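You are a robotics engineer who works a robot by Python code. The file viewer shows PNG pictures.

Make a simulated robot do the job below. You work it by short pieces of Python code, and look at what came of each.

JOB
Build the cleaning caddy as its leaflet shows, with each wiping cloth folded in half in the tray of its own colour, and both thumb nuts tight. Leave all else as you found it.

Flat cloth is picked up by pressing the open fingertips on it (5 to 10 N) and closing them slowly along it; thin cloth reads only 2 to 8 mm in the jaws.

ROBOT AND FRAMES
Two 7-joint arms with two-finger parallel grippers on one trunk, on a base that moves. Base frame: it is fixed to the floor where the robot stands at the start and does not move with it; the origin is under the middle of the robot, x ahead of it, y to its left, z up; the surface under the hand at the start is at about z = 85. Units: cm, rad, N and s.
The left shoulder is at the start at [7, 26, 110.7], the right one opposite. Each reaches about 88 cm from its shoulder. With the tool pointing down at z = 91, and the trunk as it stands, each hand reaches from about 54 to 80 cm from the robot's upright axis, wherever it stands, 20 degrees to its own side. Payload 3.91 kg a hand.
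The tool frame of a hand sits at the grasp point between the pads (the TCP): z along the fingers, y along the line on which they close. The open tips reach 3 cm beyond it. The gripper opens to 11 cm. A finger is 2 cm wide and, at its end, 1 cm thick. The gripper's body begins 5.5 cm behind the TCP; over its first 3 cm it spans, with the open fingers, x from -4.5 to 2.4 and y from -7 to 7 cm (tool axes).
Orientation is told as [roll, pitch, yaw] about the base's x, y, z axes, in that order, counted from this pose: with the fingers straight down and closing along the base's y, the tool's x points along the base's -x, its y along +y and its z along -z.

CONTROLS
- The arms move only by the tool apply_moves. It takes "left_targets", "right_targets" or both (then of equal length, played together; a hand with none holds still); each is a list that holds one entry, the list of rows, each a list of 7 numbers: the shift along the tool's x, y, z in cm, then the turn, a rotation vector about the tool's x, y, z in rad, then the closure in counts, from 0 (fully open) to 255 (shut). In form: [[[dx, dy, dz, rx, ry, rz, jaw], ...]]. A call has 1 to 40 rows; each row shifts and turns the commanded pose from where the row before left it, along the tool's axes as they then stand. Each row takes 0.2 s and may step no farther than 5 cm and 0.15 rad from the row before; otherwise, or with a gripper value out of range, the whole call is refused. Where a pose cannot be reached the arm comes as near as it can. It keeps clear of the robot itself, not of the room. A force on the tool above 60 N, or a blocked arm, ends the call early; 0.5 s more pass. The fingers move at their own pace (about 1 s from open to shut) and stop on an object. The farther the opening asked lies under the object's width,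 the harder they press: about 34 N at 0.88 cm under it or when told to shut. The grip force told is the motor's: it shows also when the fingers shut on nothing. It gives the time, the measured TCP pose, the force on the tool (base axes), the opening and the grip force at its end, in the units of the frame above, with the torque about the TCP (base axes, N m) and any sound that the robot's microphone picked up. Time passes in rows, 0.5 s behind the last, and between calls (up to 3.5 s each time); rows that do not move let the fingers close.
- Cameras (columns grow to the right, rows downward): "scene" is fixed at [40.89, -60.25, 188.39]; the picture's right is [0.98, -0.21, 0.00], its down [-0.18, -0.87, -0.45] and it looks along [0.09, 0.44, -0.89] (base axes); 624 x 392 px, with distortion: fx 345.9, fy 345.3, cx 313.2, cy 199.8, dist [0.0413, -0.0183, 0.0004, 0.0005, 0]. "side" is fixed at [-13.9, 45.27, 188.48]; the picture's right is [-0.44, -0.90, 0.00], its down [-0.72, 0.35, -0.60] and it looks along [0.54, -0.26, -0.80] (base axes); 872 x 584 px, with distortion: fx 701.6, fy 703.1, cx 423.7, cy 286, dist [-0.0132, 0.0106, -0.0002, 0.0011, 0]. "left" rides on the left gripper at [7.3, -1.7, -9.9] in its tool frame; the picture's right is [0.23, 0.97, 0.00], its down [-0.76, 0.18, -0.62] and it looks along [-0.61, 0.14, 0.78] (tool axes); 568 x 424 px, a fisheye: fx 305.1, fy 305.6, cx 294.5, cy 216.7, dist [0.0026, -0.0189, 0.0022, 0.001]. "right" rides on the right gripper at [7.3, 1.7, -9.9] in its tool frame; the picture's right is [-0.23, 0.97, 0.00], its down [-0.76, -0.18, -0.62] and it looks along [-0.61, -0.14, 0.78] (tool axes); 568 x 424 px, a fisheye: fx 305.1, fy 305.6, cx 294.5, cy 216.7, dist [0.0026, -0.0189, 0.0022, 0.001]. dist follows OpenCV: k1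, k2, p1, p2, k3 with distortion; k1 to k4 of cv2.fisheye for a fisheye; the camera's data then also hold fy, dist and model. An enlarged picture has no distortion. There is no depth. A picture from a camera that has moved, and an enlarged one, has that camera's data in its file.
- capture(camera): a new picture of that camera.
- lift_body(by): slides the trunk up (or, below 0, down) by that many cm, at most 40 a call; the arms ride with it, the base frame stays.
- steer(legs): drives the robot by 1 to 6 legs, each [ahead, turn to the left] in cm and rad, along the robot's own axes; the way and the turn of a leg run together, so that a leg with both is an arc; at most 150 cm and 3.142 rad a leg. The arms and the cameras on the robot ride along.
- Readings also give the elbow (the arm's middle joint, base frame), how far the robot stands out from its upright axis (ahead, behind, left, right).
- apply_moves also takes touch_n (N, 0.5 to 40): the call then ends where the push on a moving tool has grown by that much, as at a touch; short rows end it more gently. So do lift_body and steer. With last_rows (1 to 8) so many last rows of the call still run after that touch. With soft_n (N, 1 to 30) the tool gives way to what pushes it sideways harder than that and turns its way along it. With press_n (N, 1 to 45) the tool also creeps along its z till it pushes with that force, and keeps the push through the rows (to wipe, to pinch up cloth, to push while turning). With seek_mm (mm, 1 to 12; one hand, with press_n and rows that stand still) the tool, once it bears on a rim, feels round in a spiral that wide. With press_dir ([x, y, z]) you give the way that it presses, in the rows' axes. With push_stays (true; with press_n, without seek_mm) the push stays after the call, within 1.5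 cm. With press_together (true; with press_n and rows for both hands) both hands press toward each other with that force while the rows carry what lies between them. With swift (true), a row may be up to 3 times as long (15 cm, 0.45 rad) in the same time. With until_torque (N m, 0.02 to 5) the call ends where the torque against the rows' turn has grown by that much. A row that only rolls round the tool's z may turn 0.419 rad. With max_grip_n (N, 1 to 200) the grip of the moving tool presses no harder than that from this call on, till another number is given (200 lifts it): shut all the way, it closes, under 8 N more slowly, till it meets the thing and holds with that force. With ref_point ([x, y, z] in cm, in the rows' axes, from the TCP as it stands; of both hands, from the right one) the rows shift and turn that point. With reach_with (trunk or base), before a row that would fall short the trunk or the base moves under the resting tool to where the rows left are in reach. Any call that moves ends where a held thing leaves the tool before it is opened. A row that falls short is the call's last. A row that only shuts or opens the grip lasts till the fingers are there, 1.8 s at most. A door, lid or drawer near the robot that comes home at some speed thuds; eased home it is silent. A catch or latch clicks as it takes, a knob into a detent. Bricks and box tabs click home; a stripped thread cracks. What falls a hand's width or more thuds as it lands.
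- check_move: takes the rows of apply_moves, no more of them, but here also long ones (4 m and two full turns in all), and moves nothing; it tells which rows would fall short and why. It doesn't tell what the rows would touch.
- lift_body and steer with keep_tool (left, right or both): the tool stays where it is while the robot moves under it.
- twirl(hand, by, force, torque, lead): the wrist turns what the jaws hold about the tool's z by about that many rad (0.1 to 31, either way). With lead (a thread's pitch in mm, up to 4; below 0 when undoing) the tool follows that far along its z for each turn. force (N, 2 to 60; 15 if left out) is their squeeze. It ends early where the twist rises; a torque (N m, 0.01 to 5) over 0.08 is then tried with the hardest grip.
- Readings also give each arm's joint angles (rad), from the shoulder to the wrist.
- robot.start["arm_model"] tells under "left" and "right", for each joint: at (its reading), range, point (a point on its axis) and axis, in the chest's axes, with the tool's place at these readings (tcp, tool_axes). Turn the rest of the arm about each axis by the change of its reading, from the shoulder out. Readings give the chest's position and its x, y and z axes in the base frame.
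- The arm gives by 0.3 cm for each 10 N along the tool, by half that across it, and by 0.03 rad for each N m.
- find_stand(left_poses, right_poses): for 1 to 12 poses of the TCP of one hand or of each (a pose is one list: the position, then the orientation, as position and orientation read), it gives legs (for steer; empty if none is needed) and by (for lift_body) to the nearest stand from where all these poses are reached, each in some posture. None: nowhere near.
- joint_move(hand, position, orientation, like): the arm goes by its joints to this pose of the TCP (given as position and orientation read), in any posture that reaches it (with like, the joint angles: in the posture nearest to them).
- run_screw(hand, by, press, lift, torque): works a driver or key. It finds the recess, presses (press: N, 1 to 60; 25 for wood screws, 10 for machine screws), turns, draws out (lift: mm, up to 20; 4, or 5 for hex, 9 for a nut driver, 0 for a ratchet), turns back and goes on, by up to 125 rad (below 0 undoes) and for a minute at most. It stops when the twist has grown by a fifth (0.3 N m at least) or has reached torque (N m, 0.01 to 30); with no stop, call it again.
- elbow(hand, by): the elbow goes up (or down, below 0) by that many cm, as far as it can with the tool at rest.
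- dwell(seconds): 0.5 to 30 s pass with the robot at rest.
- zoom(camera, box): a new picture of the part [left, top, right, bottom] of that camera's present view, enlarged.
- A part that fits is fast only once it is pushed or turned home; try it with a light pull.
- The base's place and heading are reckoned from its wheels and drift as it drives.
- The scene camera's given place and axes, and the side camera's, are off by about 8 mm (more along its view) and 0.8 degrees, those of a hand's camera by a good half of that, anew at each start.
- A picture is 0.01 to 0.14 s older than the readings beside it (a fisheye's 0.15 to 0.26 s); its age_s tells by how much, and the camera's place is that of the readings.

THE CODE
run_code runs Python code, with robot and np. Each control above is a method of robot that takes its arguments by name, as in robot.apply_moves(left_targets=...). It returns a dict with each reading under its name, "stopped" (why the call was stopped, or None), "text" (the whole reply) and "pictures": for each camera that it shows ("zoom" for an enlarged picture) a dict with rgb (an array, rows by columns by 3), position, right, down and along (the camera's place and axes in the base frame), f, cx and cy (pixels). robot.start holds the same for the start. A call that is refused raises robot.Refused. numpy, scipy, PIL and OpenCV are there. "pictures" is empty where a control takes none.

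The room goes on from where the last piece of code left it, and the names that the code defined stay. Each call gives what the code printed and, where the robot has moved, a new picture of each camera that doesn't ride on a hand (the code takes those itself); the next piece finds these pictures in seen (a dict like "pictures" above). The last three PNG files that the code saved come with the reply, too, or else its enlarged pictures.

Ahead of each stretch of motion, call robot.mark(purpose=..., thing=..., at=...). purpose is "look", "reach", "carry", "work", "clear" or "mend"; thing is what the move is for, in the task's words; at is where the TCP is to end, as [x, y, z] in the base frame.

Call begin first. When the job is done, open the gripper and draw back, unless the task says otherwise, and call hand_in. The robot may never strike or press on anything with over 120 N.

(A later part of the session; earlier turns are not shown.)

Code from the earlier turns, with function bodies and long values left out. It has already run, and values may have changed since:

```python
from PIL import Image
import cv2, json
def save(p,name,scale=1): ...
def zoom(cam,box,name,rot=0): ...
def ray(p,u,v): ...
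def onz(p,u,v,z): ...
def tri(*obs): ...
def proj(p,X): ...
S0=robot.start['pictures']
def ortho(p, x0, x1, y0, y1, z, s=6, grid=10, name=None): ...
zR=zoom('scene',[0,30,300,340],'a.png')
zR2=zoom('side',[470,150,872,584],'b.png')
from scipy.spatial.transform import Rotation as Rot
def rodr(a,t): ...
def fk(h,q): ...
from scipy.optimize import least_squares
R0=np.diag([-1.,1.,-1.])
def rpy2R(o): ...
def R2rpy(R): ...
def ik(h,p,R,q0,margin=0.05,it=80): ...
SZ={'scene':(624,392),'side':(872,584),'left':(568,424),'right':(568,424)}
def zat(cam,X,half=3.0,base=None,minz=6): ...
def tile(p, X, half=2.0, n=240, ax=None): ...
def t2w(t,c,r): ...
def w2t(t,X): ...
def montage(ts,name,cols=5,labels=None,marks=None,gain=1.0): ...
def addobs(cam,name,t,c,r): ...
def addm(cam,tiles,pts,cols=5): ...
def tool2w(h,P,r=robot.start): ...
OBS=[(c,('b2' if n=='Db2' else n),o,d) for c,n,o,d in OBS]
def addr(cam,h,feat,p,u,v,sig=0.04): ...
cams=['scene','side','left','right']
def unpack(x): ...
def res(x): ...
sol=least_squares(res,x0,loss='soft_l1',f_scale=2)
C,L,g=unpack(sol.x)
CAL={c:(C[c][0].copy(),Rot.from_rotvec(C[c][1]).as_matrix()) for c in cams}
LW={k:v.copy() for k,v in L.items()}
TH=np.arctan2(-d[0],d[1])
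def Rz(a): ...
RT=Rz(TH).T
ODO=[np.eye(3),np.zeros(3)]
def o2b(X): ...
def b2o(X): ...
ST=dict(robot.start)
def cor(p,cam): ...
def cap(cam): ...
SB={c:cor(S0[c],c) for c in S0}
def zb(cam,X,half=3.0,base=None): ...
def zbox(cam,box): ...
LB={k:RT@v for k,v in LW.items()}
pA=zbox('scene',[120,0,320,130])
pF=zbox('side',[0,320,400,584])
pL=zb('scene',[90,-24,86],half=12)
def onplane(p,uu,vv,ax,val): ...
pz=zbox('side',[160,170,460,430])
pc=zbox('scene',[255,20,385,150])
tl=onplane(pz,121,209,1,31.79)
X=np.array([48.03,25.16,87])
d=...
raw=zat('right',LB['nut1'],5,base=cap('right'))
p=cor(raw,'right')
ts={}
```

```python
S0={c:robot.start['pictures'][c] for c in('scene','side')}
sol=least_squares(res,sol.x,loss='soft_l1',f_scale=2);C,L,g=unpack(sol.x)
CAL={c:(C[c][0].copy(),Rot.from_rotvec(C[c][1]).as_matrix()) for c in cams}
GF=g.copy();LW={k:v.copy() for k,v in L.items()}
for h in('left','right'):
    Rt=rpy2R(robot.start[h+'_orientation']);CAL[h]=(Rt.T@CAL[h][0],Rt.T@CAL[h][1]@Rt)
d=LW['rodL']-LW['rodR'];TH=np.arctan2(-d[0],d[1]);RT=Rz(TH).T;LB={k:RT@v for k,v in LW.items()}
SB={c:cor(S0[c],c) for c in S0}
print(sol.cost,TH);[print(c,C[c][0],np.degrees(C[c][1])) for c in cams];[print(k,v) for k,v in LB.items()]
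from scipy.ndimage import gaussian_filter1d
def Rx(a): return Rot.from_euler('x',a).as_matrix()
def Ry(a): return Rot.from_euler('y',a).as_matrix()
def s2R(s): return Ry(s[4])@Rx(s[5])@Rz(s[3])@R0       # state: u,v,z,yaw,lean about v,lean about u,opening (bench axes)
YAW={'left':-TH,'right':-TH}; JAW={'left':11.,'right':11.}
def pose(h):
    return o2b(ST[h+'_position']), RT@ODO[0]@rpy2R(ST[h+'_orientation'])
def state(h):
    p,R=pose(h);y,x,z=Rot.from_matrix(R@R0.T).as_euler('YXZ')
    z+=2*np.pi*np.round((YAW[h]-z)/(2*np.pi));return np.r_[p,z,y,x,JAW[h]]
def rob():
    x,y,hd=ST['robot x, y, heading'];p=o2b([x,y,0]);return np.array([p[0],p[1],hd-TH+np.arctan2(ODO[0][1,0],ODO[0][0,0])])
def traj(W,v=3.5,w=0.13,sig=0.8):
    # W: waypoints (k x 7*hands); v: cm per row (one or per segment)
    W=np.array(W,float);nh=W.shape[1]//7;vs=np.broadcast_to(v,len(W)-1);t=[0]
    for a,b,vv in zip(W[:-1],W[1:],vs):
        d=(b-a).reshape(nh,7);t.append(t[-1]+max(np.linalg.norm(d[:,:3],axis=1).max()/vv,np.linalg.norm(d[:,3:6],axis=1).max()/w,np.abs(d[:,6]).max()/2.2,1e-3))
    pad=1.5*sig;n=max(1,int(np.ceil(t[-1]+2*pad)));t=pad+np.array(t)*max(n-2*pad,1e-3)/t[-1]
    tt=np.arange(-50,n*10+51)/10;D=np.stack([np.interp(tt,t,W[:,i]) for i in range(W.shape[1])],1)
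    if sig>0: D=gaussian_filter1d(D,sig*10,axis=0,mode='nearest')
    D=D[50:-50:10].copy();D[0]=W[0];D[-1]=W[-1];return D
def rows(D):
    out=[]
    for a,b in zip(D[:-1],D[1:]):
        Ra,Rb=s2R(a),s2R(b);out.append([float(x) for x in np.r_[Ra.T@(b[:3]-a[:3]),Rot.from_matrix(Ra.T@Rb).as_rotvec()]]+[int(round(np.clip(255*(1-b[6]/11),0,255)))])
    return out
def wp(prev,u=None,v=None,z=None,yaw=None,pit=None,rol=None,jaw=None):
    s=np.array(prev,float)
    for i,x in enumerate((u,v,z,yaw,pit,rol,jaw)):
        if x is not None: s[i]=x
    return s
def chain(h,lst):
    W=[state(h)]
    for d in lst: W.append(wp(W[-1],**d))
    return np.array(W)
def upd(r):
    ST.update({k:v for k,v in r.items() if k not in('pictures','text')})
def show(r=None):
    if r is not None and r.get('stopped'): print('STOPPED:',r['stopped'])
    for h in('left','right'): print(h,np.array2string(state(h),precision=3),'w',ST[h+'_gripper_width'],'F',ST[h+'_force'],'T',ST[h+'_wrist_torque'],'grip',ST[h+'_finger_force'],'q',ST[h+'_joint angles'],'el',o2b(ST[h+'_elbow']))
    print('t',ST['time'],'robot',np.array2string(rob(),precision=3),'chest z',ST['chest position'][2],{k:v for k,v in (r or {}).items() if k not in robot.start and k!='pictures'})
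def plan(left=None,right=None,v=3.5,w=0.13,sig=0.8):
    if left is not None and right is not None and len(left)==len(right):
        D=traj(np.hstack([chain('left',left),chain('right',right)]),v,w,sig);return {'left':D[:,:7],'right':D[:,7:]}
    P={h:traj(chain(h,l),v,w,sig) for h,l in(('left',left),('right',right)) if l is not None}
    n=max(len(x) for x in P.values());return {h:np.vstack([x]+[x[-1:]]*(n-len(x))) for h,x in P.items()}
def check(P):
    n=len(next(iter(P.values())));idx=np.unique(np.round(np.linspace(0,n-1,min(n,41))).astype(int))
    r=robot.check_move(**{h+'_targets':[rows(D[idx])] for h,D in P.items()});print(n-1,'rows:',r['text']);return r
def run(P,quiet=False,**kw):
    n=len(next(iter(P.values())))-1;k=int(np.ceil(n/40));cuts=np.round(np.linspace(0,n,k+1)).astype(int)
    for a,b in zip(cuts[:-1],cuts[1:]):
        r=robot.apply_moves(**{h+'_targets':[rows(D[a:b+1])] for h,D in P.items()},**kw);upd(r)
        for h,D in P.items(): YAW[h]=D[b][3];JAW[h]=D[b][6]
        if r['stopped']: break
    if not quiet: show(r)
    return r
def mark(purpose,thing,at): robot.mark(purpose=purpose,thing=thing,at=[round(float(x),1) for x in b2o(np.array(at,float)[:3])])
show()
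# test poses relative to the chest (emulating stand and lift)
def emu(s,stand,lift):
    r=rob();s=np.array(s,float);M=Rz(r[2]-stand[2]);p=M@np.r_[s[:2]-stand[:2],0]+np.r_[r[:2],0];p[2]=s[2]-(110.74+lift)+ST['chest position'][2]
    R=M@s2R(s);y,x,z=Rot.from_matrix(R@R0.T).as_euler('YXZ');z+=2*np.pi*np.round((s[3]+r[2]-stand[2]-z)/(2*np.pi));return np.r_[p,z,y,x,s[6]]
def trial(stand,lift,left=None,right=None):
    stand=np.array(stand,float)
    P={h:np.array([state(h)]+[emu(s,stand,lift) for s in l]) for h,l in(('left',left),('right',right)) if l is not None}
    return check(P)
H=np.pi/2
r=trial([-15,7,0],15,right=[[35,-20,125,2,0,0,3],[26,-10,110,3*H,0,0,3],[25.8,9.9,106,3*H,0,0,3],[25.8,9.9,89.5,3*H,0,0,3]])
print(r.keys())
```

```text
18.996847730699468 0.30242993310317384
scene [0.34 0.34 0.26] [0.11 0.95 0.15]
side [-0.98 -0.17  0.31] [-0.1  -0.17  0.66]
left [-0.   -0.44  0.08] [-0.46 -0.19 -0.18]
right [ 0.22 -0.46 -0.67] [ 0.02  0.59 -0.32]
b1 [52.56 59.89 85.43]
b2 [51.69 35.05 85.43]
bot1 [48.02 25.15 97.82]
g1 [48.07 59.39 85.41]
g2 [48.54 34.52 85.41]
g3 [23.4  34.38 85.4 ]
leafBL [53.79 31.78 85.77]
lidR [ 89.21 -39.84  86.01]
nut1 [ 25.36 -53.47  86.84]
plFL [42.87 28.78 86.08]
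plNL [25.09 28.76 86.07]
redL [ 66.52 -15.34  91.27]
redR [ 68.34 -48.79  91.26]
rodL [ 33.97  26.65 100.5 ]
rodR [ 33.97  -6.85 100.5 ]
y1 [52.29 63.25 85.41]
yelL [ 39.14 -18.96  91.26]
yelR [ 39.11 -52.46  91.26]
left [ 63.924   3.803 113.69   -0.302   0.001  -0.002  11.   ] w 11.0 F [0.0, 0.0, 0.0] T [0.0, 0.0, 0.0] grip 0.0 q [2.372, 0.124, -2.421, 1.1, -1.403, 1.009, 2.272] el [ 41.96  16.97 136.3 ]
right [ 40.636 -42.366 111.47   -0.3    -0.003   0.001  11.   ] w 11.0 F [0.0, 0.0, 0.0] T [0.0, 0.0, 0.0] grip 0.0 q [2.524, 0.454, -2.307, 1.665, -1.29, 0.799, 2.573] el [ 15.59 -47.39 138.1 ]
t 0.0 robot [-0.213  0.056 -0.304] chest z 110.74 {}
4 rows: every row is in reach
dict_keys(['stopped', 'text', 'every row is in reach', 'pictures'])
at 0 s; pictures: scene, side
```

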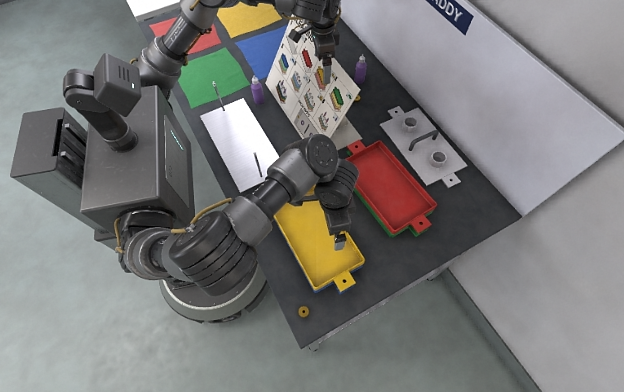

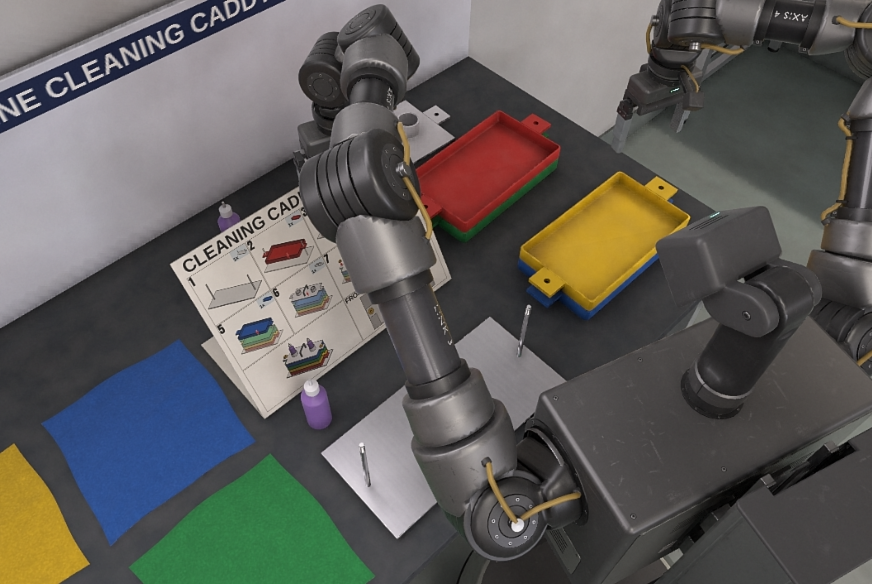

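```python
def lay(yr,z0=86.4,dv=9):
    seq=[(40,115,0),(45,95,0),(36,93,-0.35),(29.5,z0+3.6,-0.52)]
    return [[u,9.9+dv,z,-H,p,0,0] for u,z,p in seq],[[u,9.9-dv,z,yr,p,0,0] for u,z,p in seq]
for yr in (H,3*H):
  for st,lf in (([-15,7,0],15),([-15,7,0],10),([-12,7,0.15],15),([-20,7,0],10)):
    Lw,Rw=lay(yr);print(yr,st,lf)
    pl=[[40,40,122,-H,0,0,0]];pr=[[40,-22,122,2,0,0,0]]
    trial(st,lf,left=pl+[[40,35,120,-H,0,0,0]]+Lw,right=pr+[[40,-15,120,yr,0,0,0]]+Rw)
print('far reach')
for st,lf in (([-.2,0,-.304],15),([-12,7,0.15],15),([-12,7,0.15],10),([-10,5,0.15],15)):
    trial(st,lf,right=[[50,-35,110,2,0,0,3],[59.2,-32.5,100,3*H,0,0,3],[59.2,-32.5,88.8,3*H,0,0,3]])
```

```text
1.5707963267948966 [-15, 7, 0] 15
6 rows: every row is in reach
1.5707963267948966 [-15, 7, 0] 10
6 rows: every row is in reach
1.5707963267948966 [-12, 7, 0.15] 15
6 rows: every row is in reach
1.5707963267948966 [-20, 7, 0] 10
6 rows: every row is in reach
4.71238898038469 [-15, 7, 0] 15
6 rows: every row is in reach
4.71238898038469 [-15, 7, 0] 10
6 rows: every row is in reach
4.71238898038469 [-12, 7, 0.15] 15
6 rows: every row is in reach
4.71238898038469 [-20, 7, 0] 10
6 rows: every row is in reach
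far reach
3 rows: every row is in reach
3 rows: every row is in reach
3 rows: every row is in reach
3 rows: every row is in reach
at 0 s; pictures: scene, side
```

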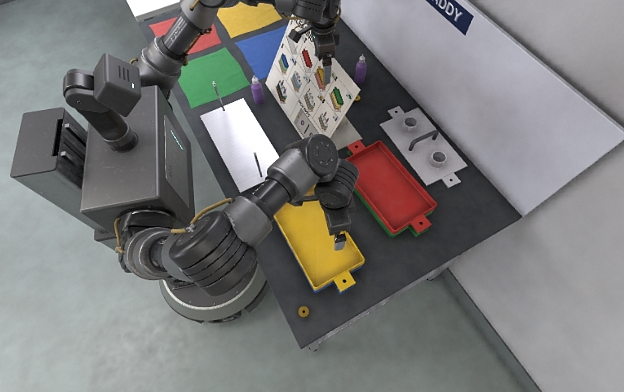

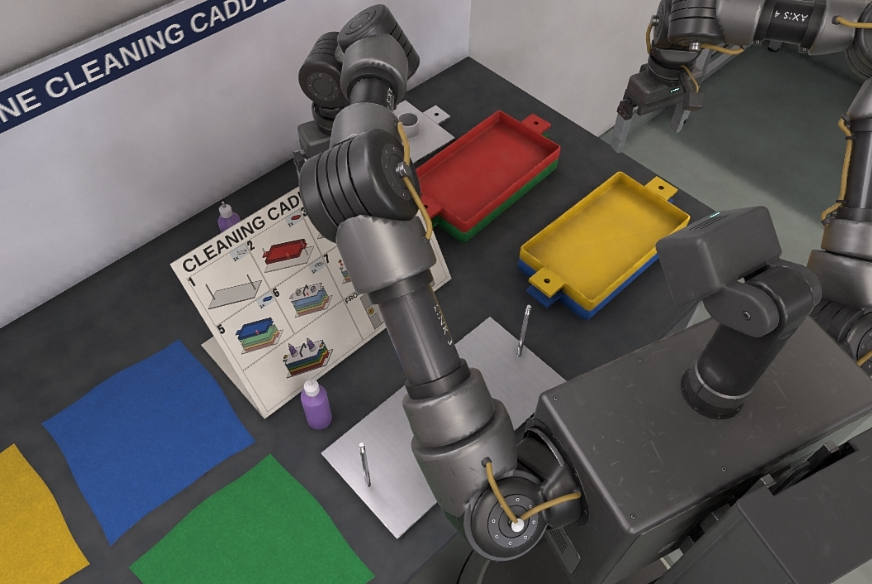

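```python
for dv in (4,6.5,8):
    Lw,Rw=lay(3*H,dv=dv);trial([-15,7,0],15,left=[[40,40,122,-H,0,0,0],[40,35,120,-H,0,0,0]]+Lw[:2],right=[[40,-22,122,2,0,0,0],[40,-15,120,3*H,0,0,0]]+Rw[:2])
p2=cor(zR2,'side');pR=cor(zR,'scene')
print('chest corner',tri((pR,208,68),(p2,424,325)))
zc=119.0
SC=[onz(p2,*uv,zc) for uv in ((444,332),(549,491),(557,281),(671,428))]
def chestR(): return RT@ODO[0]@np.array(ST['chest axes']).T
def c2b(P): return o2b(ST['chest position'])+chestR()@np.array(P)
def b2c(X): return chestR().T@(np.array(X)-o2b(ST['chest position']))
print([b2c(x) for x in SC])
cs=[b2c(x) for x in SC];cs+= [cs[0]*[1,-1,1],cs[1]*[1,-1,1]]
ts={}
for cam in('side','scene'):
    for i,P in enumerate(cs):
        X=c2b(P)
        try: ts[cam+str(i)]=tile(zb(cam,X,2),X,half=2,n=200)
        except Exception as e: ts[cam+str(i)]=dict(im=np.zeros((200,200,3)),n=200)
montage(list(ts.values()),'a.png',cols=6,labels=list(ts),gain=1.5)
```

```text
4 rows: left hand would fall short: row 3, 4 (row 3: the arm would meet the other arm; short by 1.9 cm and 0.0 rad; another posture of the arm reaches the last pose; with reach_with the robot looks for a place from which the rows are in reach)
right hand would fall short: row 3, 4 (row 3: the arm would meet the other arm; short by 1.1 cm and 0.0 rad; another posture of the arm reaches the last pose; with reach_with the robot looks for a place from which the rows are in reach)
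4 rows: every row is in reach
4 rows: every row is in reach
chest corner (array([ 17.93,  12.56, 119.39]), np.float64(0.10025710244607657))
[array([12.15, 15.99,  8.26]), array([-2.49, 15.97,  8.26]), array([12.15,  4.63,  8.26]), array([-2.51,  4.54,  8.26])]
at 0 s; pictures: scene, side, a.png
```

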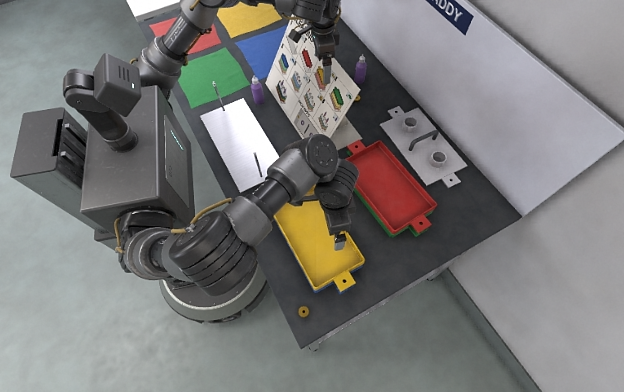

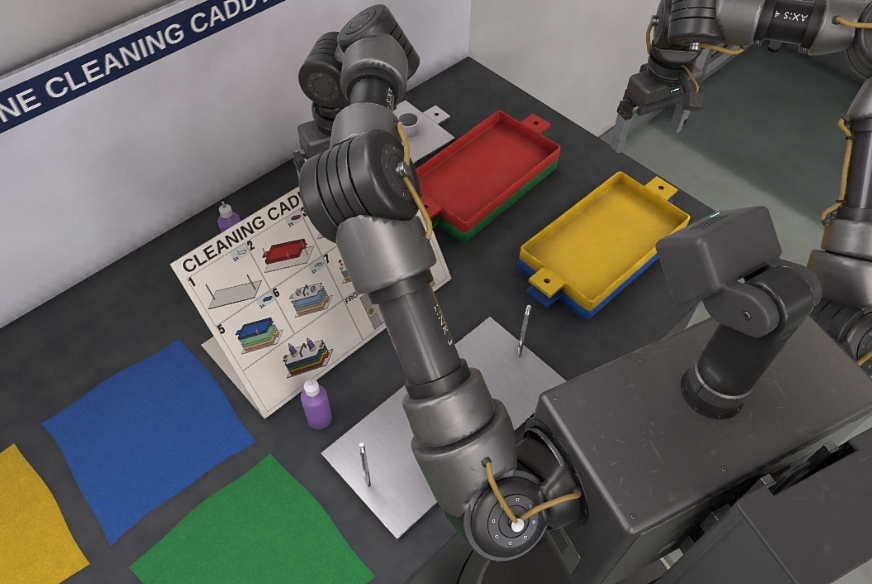

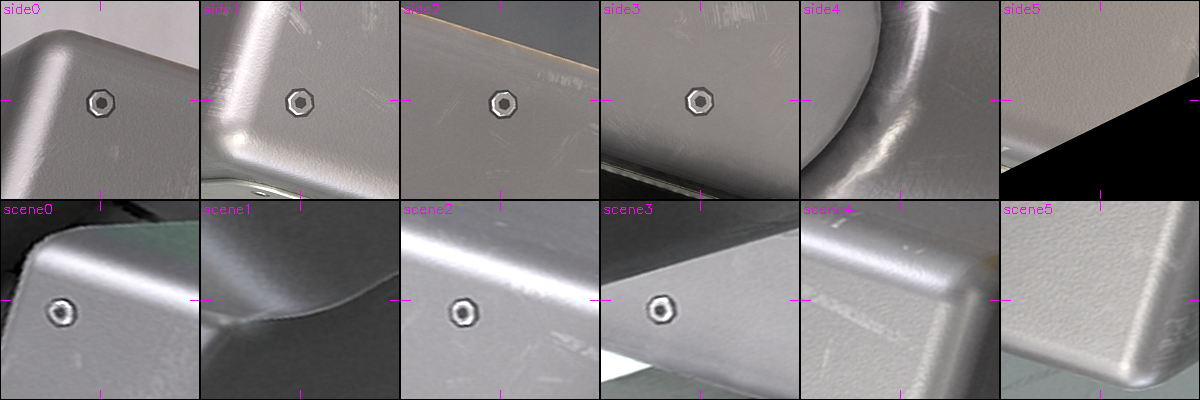

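```python
def tray_(t,c,r):
    W=t2w(t,c,r);o=np.array(t['p']['position']);d=W-o;return o,d/np.linalg.norm(d)
def trir(*rs):
    A=np.zeros((3,3));b=np.zeros(3)
    for o,d in rs: M=np.eye(3)-np.outer(d,d);A+=M;b+=M@o
    x=np.linalg.solve(A,b);return x,max(np.linalg.norm(np.cross(d,x-o)) for o,d in rs)
sd={0:(101,103),1:(100.5,102.5),2:(103,104),3:(100,101.5)};sc={0:(61,112),2:(63.5,112.5),3:(61.5,109.5)}
CS={}
for i in sc:
    x,e=trir(tray_(ts['side%d'%i],*sd[i]),tray_(ts['scene%d'%i],*sc[i]));CS[i]=b2c(x);print(i,CS[i],e)
o,d=tray_(ts['side1'],*sd[1]);zz=c2b(CS[0])[2];CS[1]=b2c(o+d*(zz-o[2])/d[2]);print(CS[1])
def gray(im): return cv2.cvtColor(np.ascontiguousarray(im).astype(np.uint8),cv2.COLOR_RGB2GRAY).astype(np.float32)
TPL={'side':cv2.getRectSubPix(gray(ts['side3']['im']),(41,41),sd[3]),'scene':cv2.getRectSubPix(gray(ts['scene2']['im']),(41,41),sc[2])}
def localize(half=3,apply=True,name=None,thr=0.6):
    A=[];B=[];tl={}
    for cam in('side','scene'):
        for i,P in CS.items():
            X=c2b(P);uv=proj(SB[cam],X)[0];W_,H_=SZ[cam]
            if not(8<uv[0]<W_-8 and 8<uv[1]<H_-8): continue
            t=tile(zb(cam,X,half),X,half=half,n=int(half*100));m=cv2.matchTemplate(gray(t['im']),TPL[cam],cv2.TM_CCOEFF_NORMED)
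            _,sc_,_,loc=cv2.minMaxLoc(m);c,r=loc[0]+20,loc[1]+20;t['marks']=[(c,r,20)];tl['%s%d %.2f'%(cam,i,sc_)]=t
            if sc_>thr: A.append(X[:2]);B.append(t2w(t,c,r)[:2])
    if name and tl: montage(list(tl.values()),name,cols=4,labels=list(tl),gain=1.5)
    A=np.array(A);B=np.array(B);print(list(tl))
    if len(A)<2 or np.ptp(A,axis=0).max()<5: print('too few',A,B);return
    a=A-A.mean(0);b=B-B.mean(0);ang=np.arctan2((a[:,0]*b[:,1]-a[:,1]*b[:,0]).sum(),(a*b).sum())
    R=Rz(ang);t=np.r_[B.mean(0),0]-R@np.r_[A.mean(0),0]
    print('n',len(A),'shift',B.mean(0)-A.mean(0),'turn %.4f'%ang,'resid',np.abs(A@R[:2,:2].T+t[:2]-B).max())
    if apply: fixodo(R,t)
def fixodo(R,t):   # bench-frame correction X -> R X + t
    ODO[0]=RT.T@R@RT@ODO[0];ODO[1]=RT.T@(R@RT@ODO[1]+t)
localize(apply=False)
mark('reach','red tray',[40.6,-42.4,126.5])
r=robot.lift_body(by=15);upd(r);show(r);print(r['text'])
localize(apply=False)
```

```text
0 [11.9  16.15  8.74] 0.013377491505986138
2 [11.9   4.81  8.73] 0.009510548504066569
3 [-2.63  4.79  8.72] 0.006385867365505578
[-2.62 16.15  8.74]
['side0 0.85', 'side2 0.92', 'side3 0.97', 'side1 0.89', 'scene0 0.93', 'scene2 0.95', 'scene3 0.91', 'scene1 0.32']
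n 7 shift [ 0. -0.] turn -0.0007 resid 0.015849543025148627
left [ 63.944   3.766 128.66   -0.302   0.003  -0.001  11.   ] w 11.0 F [-0.3, 0.2, -0.4] T [-0.02, -0.03, 0.0] grip 0.1 q [2.374, 0.124, -2.423, 1.1, -1.401, 1.012, 2.272] el [ 41.93  16.88 151.3 ]
right [ 40.678 -42.4   126.42   -0.3    -0.003   0.001  11.   ] w 11.0 F [0.5, 0.0, 0.2] T [-0.01, 0.07, 0.0] grip 0.1 q [2.525, 0.454, -2.307, 1.663, -1.29, 0.801, 2.573] el [ 15.62 -47.3  153.1 ]
t 2.5 robot [-0.213  0.056 -0.304] chest z 125.7 {}
time: 2.5
left_position: [59.92, 22.64, 128.66]
left_orientation: [-0.002, 0.002, 0.0]
left_force: [-0.3, 0.2, -0.4]
left_wrist_torque: [-0.02, -0.03, 0.0]
left_gripper_width: 11.0
left_finger_force: 0.1
left_joint angles: [2.374, 0.124, -2.423, 1.1, -1.401, 1.012, 2.272]
left_elbow: [35.0, 28.6, 151.3]
right_position: [51.46, -28.36, 126.42]
right_orientation: [0.002, -0.002, 0.002]
right_force: [0.5, 0.0, 0.2]
right_wrist_torque: [-0.01, 0.07, 0.0]
right_gripper_width: 11.0
right_finger_force: 0.1
right_joint angles: [2.525, 0.454, -2.307, 1.663, -1.29, 0.801, 2.573]
right_elbow: [29.0, -40.5, 153.1]
trunk travel left (down, up): [-76.7, 17.3]
robot x, y, heading: [-0.22, -0.01, -0.002]
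stands out: [65.0, 28.0, 37.0, 49.0]
chest position: [0.07, -0.02, 125.7]
chest axes: [[1.0, 0.0, -0.0006], [0.0, 1.0, 0.0002], [0.0006, -0.0002, 1.0]]
['side0 0.88', 'side2 0.90', 'side3 0.90', 'side1 0.90', 'scene0 0.87', 'scene2 0.90', 'scene3 0.84', 'scene1 0.26']
n 7 shift [-0.01  0.  ] turn -0.0011 resid 0.07399671416204079
at 2 s; pictures: scene, side, 136_zoom.png, 137_zoom.png, 138_zoom.png
```

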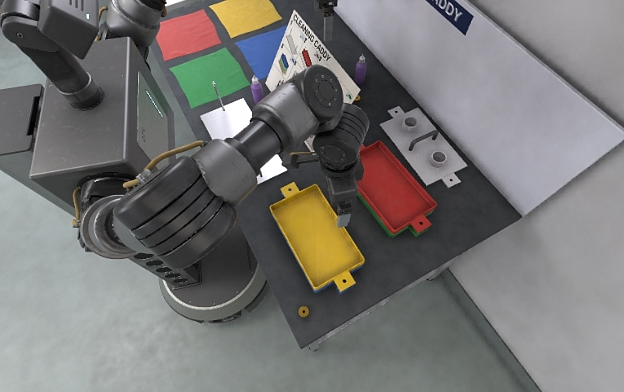

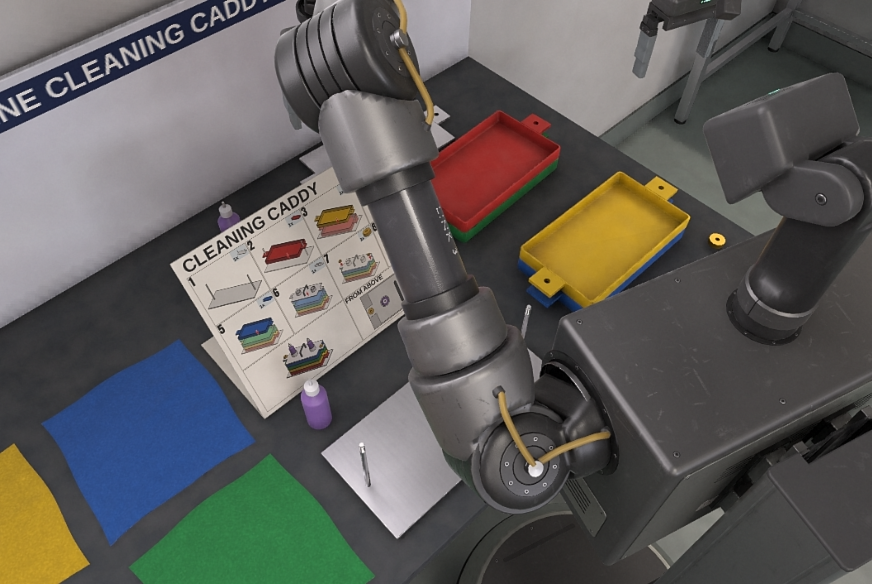

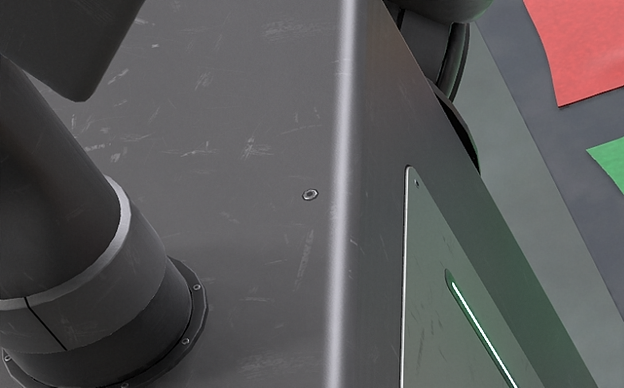

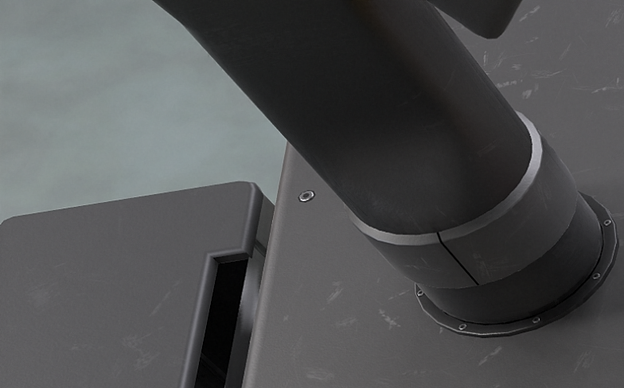

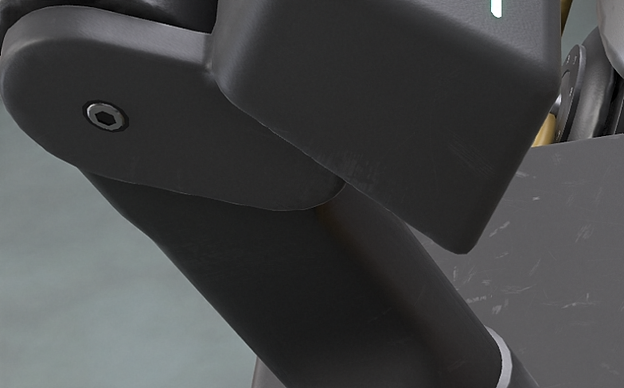

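```python
def blank(): Image.new('RGB',(8,8)).save('none.png')
def traygrip(hl,hr):
    c=(np.array(hl)+np.array(hr))/2;d=np.array(hl)-np.array(hr);a=np.arctan2(-d[0],d[1]);return c[:2]-8.23*np.array([np.cos(a),np.sin(a)]),a
gp,ga=traygrip(LB['redL'],LB['redR']);print(gp,ga)
P=plan(left=[dict(u=52.6,v=27.5,z=122,yaw=-1.875,pit=0,rol=0)],right=[dict(u=gp[0]-1,v=gp[1],z=103,yaw=H+ga,pit=0,rol=0,jaw=3),dict(u=gp[0],z=96)])
r=check(P)
if 'every row' in r['text']:
    mark('reach','red tray',[*gp,96]);run(P)
    c=cap('right');X=np.r_[gp,91.26];save(c,'r.png',1.5)
    montage([tile(zb('right',X,5,c),X,half=4,n=400),tile(zb('side',X,5),X,half=4,n=400)],'a.png',cols=2)
```

```text
[ 59.21 -32.51] 0.05414098980054971
20 rows: every row is in reach
left [ 52.546  27.571 121.94   -1.873  -0.001  -0.003  11.   ] w 11.0 F [-0.1, 0.3, -0.1] T [-0.04, -0.02, 0.0] grip 0.0 q [2.745, 0.838, -2.515, 2.002, -1.347, 0.641, 0.881] el [ 34.47  44.66 149.4 ]
right [ 59.141 -32.51   95.97    1.621   0.002  -0.004   3.   ] w 3.11 F [0.0, -0.3, -0.2] T [0.04, 0.0, 0.0] grip 0.0 q [1.716, 0.005, -2.244, 0.897, -1.105, 0.518, 0.616] el [ 35.58 -36.03 129.31]
t 6.8 robot [-0.213  0.056 -0.304] chest z 125.74 {"left joints allow a turn about the tool's z of": [3.84, -2.094], "right joints allow a turn about the tool's z of": [2.618, -3.84]}
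at 7 s; pictures: scene, side, r.png, a.png
```

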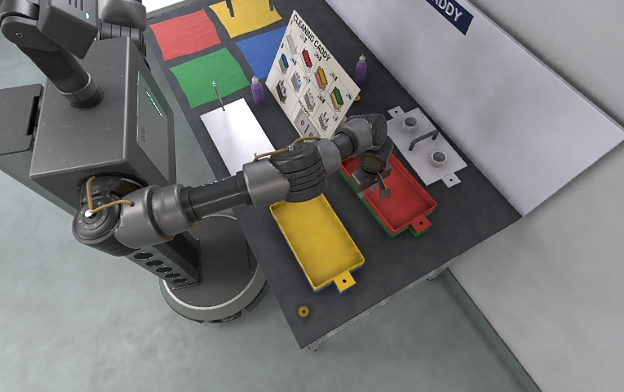

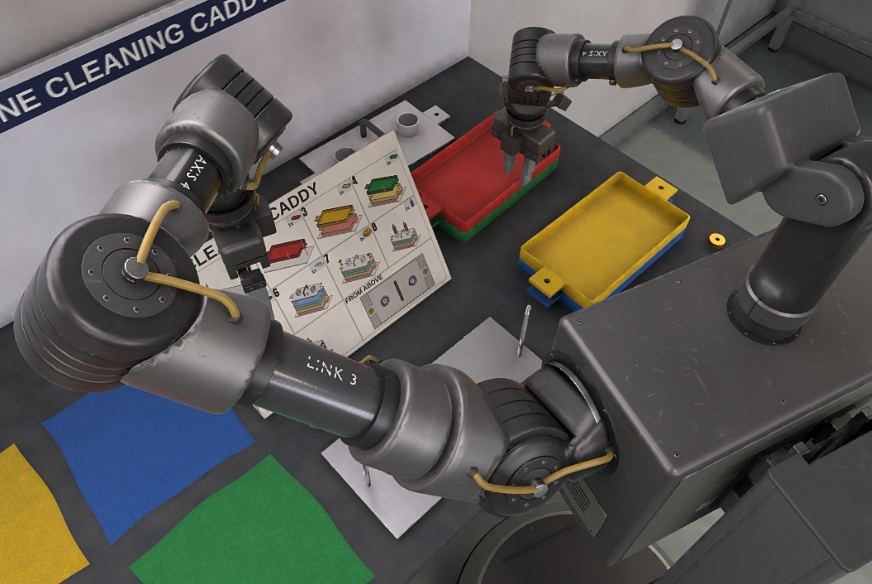

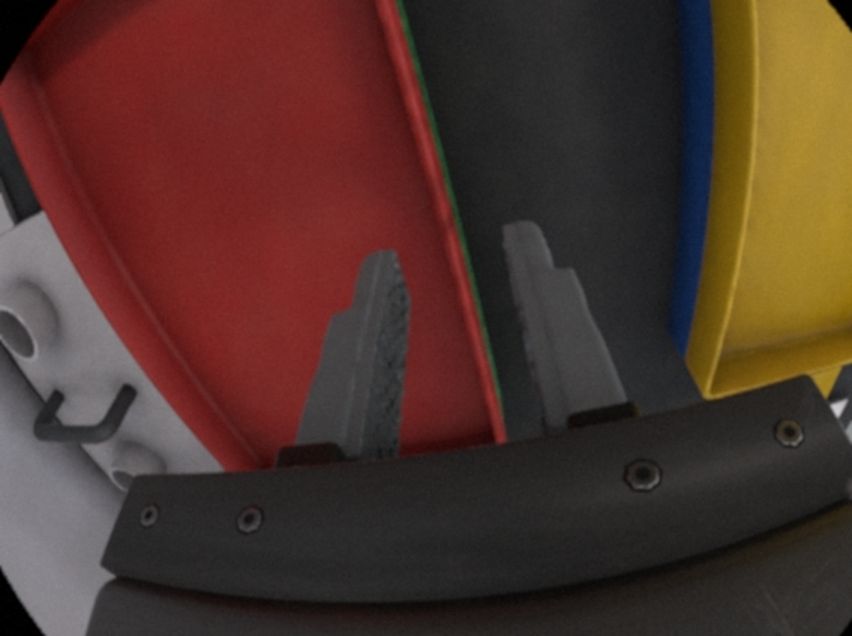

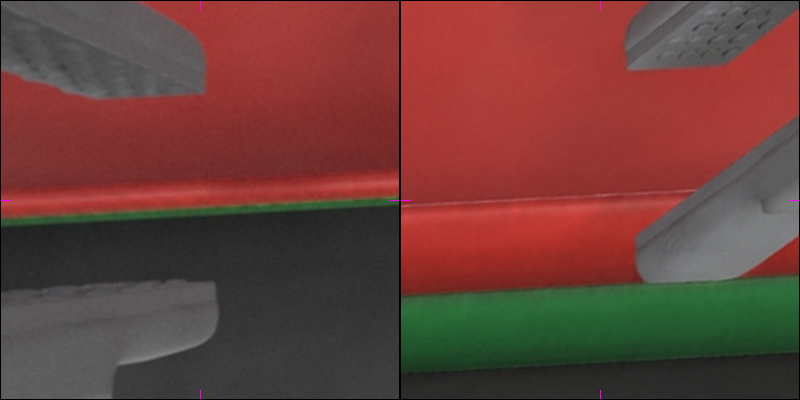

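```python
def grip(jaw,hands=('right',),n=1,**kw):
    c=int(round(255*(1-jaw/11)));r=robot.apply_moves(**{h+'_targets':[[[0,0,0,0,0,0,c]]*n] for h in hands},**kw);upd(r)
    for h in hands: JAW[h]=jaw
    show(r);return r
def hold(P,jaw,n=1):   # append rows that only change the grip
    return {h:np.vstack([D]+[wp(D[-1],jaw=jaw)]*n) for h,D in P.items()}
mark('reach','red tray',[*gp,92])
P=hold(plan(right=[dict(u=gp[0]+0.08,v=gp[1],z=92.0,yaw=H+ga,pit=0,rol=0)],v=2),0)
r=run(P)
pg,Rg=pose('right');HIN=[Rg.T@(LB[k]-pg) for k in('redL','redR')];print(HIN)
if not r['stopped'] and 0.05<ST['right_gripper_width']<0.8:
    mark('carry','red tray',[46,-29,107])
    run(plan(right=[dict(z=95),dict(u=56,v=-32.5,z=103),dict(u=46,v=-29,z=107)],v=[1.5,3,3]))
    p,R=pose('right');X=[p+R@x for x in HIN]
    montage([tile(zb(c,x,2),x,half=2,n=240) for c in('side','scene') for x in X],'a.png',cols=4)
```

```text
left [ 52.534  27.564 121.94   -1.873  -0.001  -0.003  11.   ] w 11.0 F [-0.1, -0.1, 0.2] T [0.01, -0.03, 0.01] grip 0.0 q [2.745, 0.838, -2.515, 2.002, -1.347, 0.641, 0.881] el [ 34.47  44.66 149.4 ]
right [ 59.274 -32.489  92.12    1.628  -0.003   0.005   0.   ] w 0.36 F [-0.6, -0.3, 0.0] T [0.04, -0.03, 0.0] grip 34.0 q [1.623, -0.007, -2.21, 0.812, -1.105, 0.468, 0.553] el [ 35.92 -35.62 125.9 ]
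t 8.9 robot [-0.213  0.056 -0.304] chest z 125.76 {"right joints allow a turn about the tool's z of": [2.793, -3.84]}
[array([-16.71,  -8.21,   0.96]), array([16.79, -8.12,  0.8 ])]
left [ 52.613  27.55  121.95   -1.873  -0.001  -0.003  11.   ] w 11.0 F [0.3, 0.3, -0.4] T [-0.04, 0.04, 0.0] grip 0.1 q [2.745, 0.838, -2.515, 2.002, -1.347, 0.641, 0.881] el [ 34.47  44.66 149.4 ]
right [ 46.039 -28.977 106.98    1.628   0.005   0.005   0.   ] w 0.36 F [0.0, -0.2, -3.1] T [-0.06, 0.22, 0.0] grip 33.5 q [2.004, 0.291, -2.011, 1.749, -1.194, 0.361, 1.072] el [ 29.14 -44.92 140.2 ]
t 11.6 robot [-0.213  0.056 -0.304] chest z 125.81 {"right joints allow a turn about the tool's z of": [1.92, -4.189]}
at 12 s; pictures: scene, side, a.png
```

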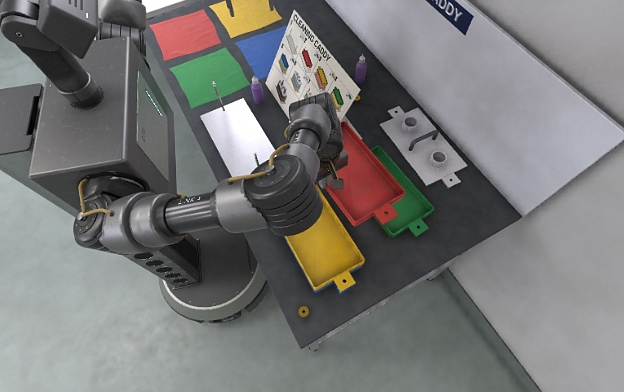

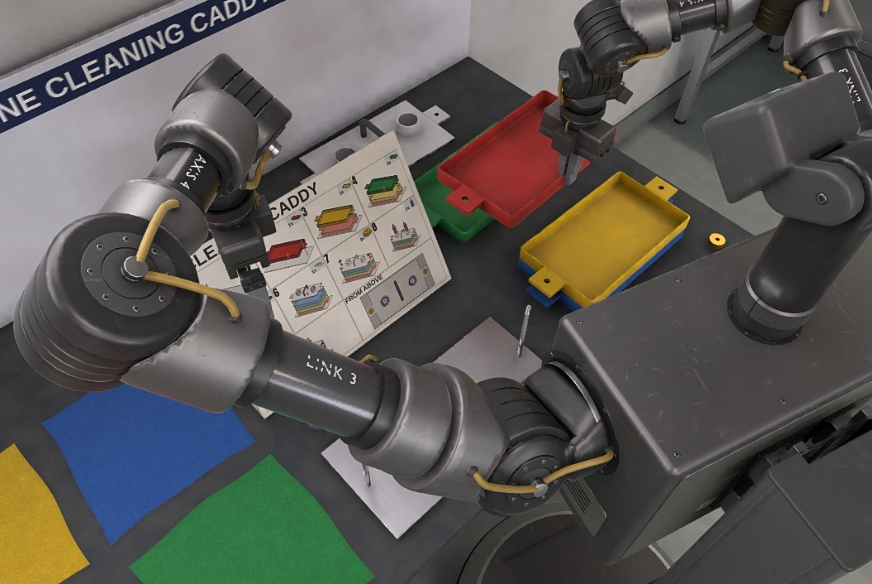

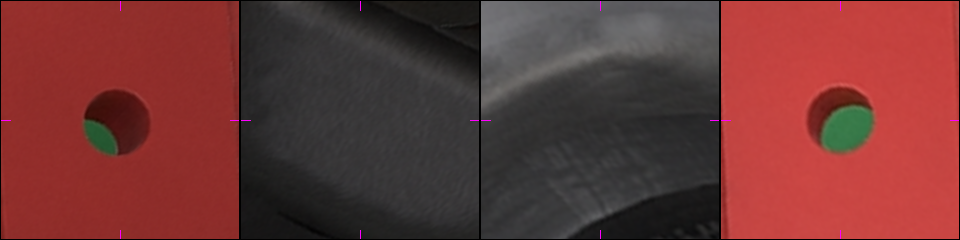

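```python
def steer(legs,loc=True,**kw):
    h0=rob()[2];r=robot.steer(legs=[[float(a),float(b)] for a,b in legs],**kw);upd(r)
    if 'keep_tool' not in kw:
        for h in YAW: YAW[h]+=sum(b for a,b in legs)
    if loc: localize(name='loc.png')
    show(r);return r
mark('carry','red tray',[25.75,9.9,103])
r=steer([[-14,0.4]])
```

```text
['side0 0.79', 'side2 0.79', 'scene0 0.77', 'scene2 0.79']
n 4 shift [ 0.02 -0.04] turn -0.0033 resid 0.08186923746625752
left [ 23.982  47.227 121.95   -1.474  -0.     -0.002  11.   ] w 11.0 F [0.1, 0.2, -0.1] T [-0.02, 0.0, -0.01] grip 0.0 q [2.744, 0.838, -2.513, 2.0, -1.347, 0.641, 0.88] el [  0.57  55.97 149.4 ]
right [ 39.856  -7.427 106.91    2.027   0.003   0.002   0.   ] w 0.36 F [-0.2, 0.2, -2.7] T [-0.2, 0.15, 0.0] grip 33.9 q [2.004, 0.293, -2.009, 1.754, -1.194, 0.353, 1.075] el [ 30.45 -28.75 140.2 ]
t 13.9 robot [-13.737   1.322   0.099] chest z 125.81 {}
at 14 s; pictures: scene, side, loc.png
```

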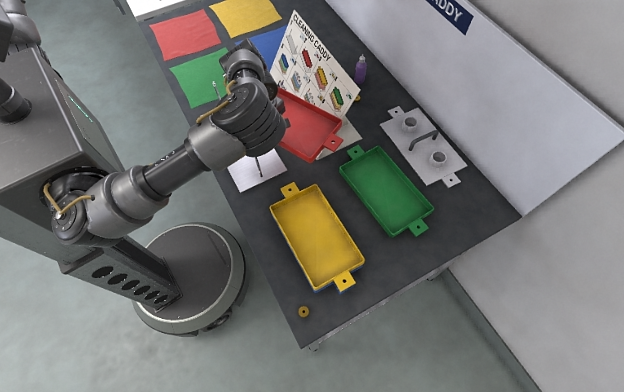

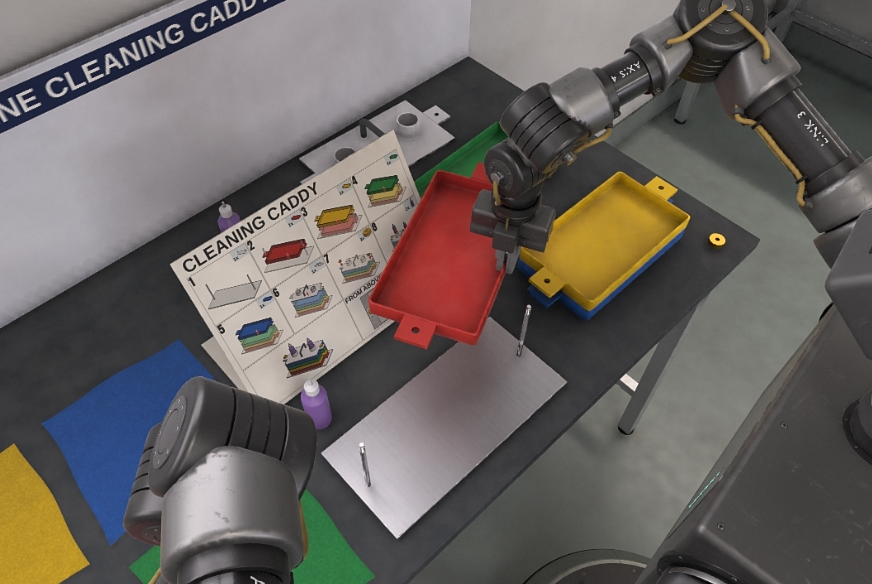

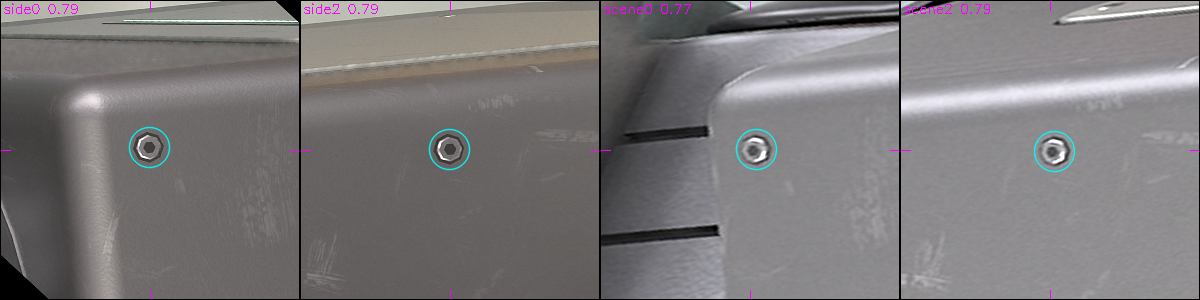

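```python
RODS=[LB['rodL'].copy(),LB['rodR'].copy()]
def over(HIN,Rg,ztop,h='right'):
    # tool state that puts the held part's holes (top faces) over the rods at height ztop, part level as at pickup
    d=Rg@(HIN[0]-HIN[1]);e=RODS[0]-RODS[1];a=np.arctan2(e[1],e[0])-np.arctan2(d[1],d[0]);R=Rz(a)@Rg
    c=(RODS[0]+RODS[1])/2;c=np.r_[c[:2],ztop];p=c-R@(HIN[0]+HIN[1])/2
    y,x,z=Rot.from_matrix(R@R0.T).as_euler('YXZ');z+=2*np.pi*np.round((YAW[h]-z)/(2*np.pi))
    return dict(u=p[0],v=p[1],z=p[2],yaw=z,pit=y,rol=x)
def holetiles(HIN,name='a.png',h='right',cams=('side','scene')):
    p,R=pose(h);X=[p+R@x for x in HIN];print('holes by arm',X,'off rods',[x-r for x,r in zip(X,RODS)])
    ts=[tile(zb(c,np.r_[r[:2],x[2]],2),np.r_[r[:2],x[2]],half=1.5,n=300) for c in cams for x,r in zip(X,RODS)]
    for t in ts: t['marks']=[(150,150,55)]
    montage(ts,name,cols=4);return ts
tg=over(HIN,Rg,101.9);print(tg)
P=plan(right=[{**tg,'z':106.5},tg],v=[3,1.5]);r=check(P)
if 'every row' in r['text']:
    mark('carry','red tray',[tg['u'],tg['v'],tg['z']]);run(P);ts=holetiles(HIN)
```

```text
{'u': np.float64(25.802501857579387), 'v': np.float64(9.918398390883576), 'z': np.float64(102.75572184833896), 'yaw': np.float64(1.5734140981592648), 'pit': np.float64(-0.002986863375001536), 'rol': np.float64(0.005007858500153395)}
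13 rows: every row is in reach
left [ 23.899  47.264 121.98   -1.474  -0.002  -0.002  11.   ] w 11.0 F [-0.2, 0.4, -0.3] T [-0.05, -0.03, -0.01] grip 0.1 q [2.744, 0.838, -2.513, 2.0, -1.349, 0.641, 0.88] el [  0.57  55.97 149.4 ]
right [ 25.729   9.942 102.81    1.579  -0.002   0.009   0.   ] w 0.36 F [-0.2, -0.1, -2.9] T [-0.07, 0.2, 0.0] grip 34.0 q [1.88, -0.127, -1.806, 1.838, -1.218, 0.216, 2.059] el [ 30.29 -12.66 136.4 ]
t 16.7 robot [-13.734   1.332   0.099] chest z 125.79 {"right joints allow a turn about the tool's z of": [0.873, -5.236]}
holes by arm [array([ 33.8 ,  26.73, 102.01]), array([ 33.99,  -6.77, 101.88])] off rods [array([-0.17,  0.07,  1.52]), array([0.02, 0.07, 1.38])]
at 17 s; pictures: scene, side, a.png
```

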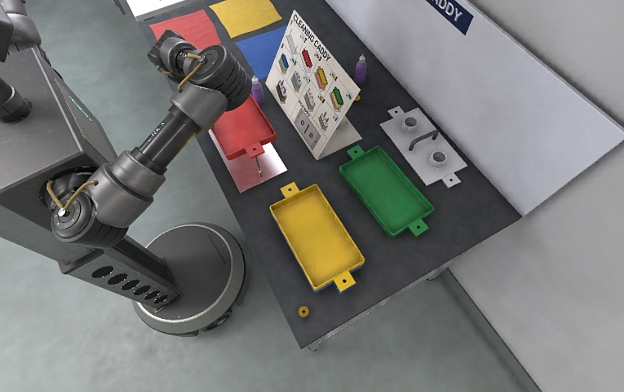

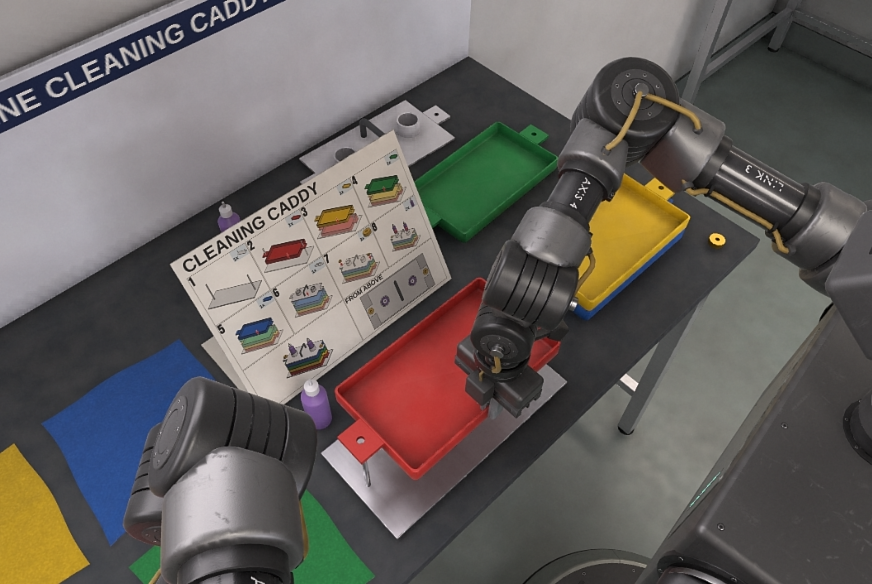

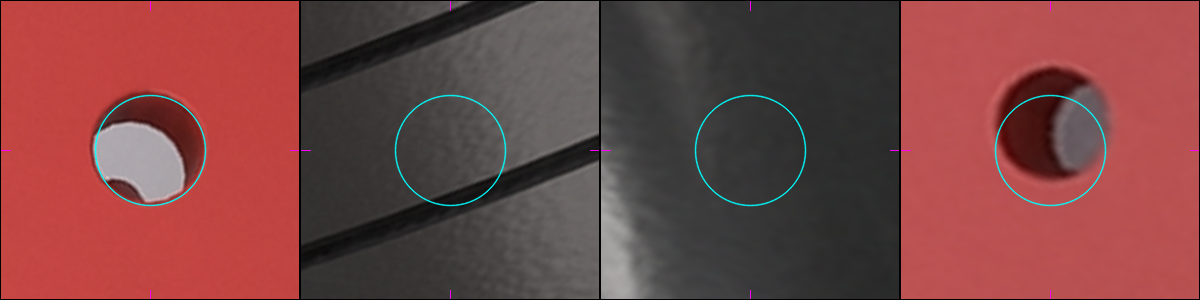

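```python
def corr(offL,offR,h='right'):
    # state change that removes measured hole offsets (du,dv)
    s=state(h);offL=np.array(offL,float);offR=np.array(offR,float)
    dy=-(offR[0]-offL[0])/33.5;c=(RODS[0]+RODS[1])[:2]/2+(offL+offR)/2
    p=(RODS[0]+RODS[1])[:2]/2+Rz(dy)[:2,:2]@(s[:2]-c)
    return dict(u=p[0],v=p[1],yaw=s[3]+dy)
cc=corr([0.04,0.02],[0.27,-0.03]);print(cc)
mark('carry','red tray',[cc['u'],cc['v'],89.9])
r=run(plan(right=[{**cc,'z':102.5},dict(z=101.2)],v=[0.4,0.5],sig=0.3),touch_n=3)
ts=holetiles(HIN)
```

```text
{'u': np.float64(25.574133113809133), 'v': np.float64(10.004284158714889), 'yaw': np.float64(1.572344501841466)}
left [ 23.918  47.258 121.97   -1.474  -0.002  -0.002  11.   ] w 11.0 F [-0.1, 0.5, -0.3] T [-0.08, -0.02, -0.01] grip 0.1 q [2.744, 0.838, -2.513, 2.0, -1.349, 0.641, 0.88] el [  0.57  55.97 149.4 ]
right [ 25.537  10.065 101.19    1.57   -0.002   0.005   0.   ] w 0.36 F [0.3, -0.1, -3.0] T [-0.05, 0.27, 0.01] grip 34.1 q [1.847, -0.141, -1.827, 1.829, -1.213, 0.187, 2.066] el [ 30.47 -12.09 135.2 ]
t 18.0 robot [-13.734   1.332   0.099] chest z 125.79 {"right joints allow a turn about the tool's z of": [0.873, -4.887]}
holes by arm [array([ 33.76,  26.77, 100.33]), array([ 33.65,  -6.73, 100.32])] off rods [array([-0.21,  0.12, -0.17]), array([-0.32,  0.12, -0.17])]
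at 18 s; pictures: scene, side, a.png
```

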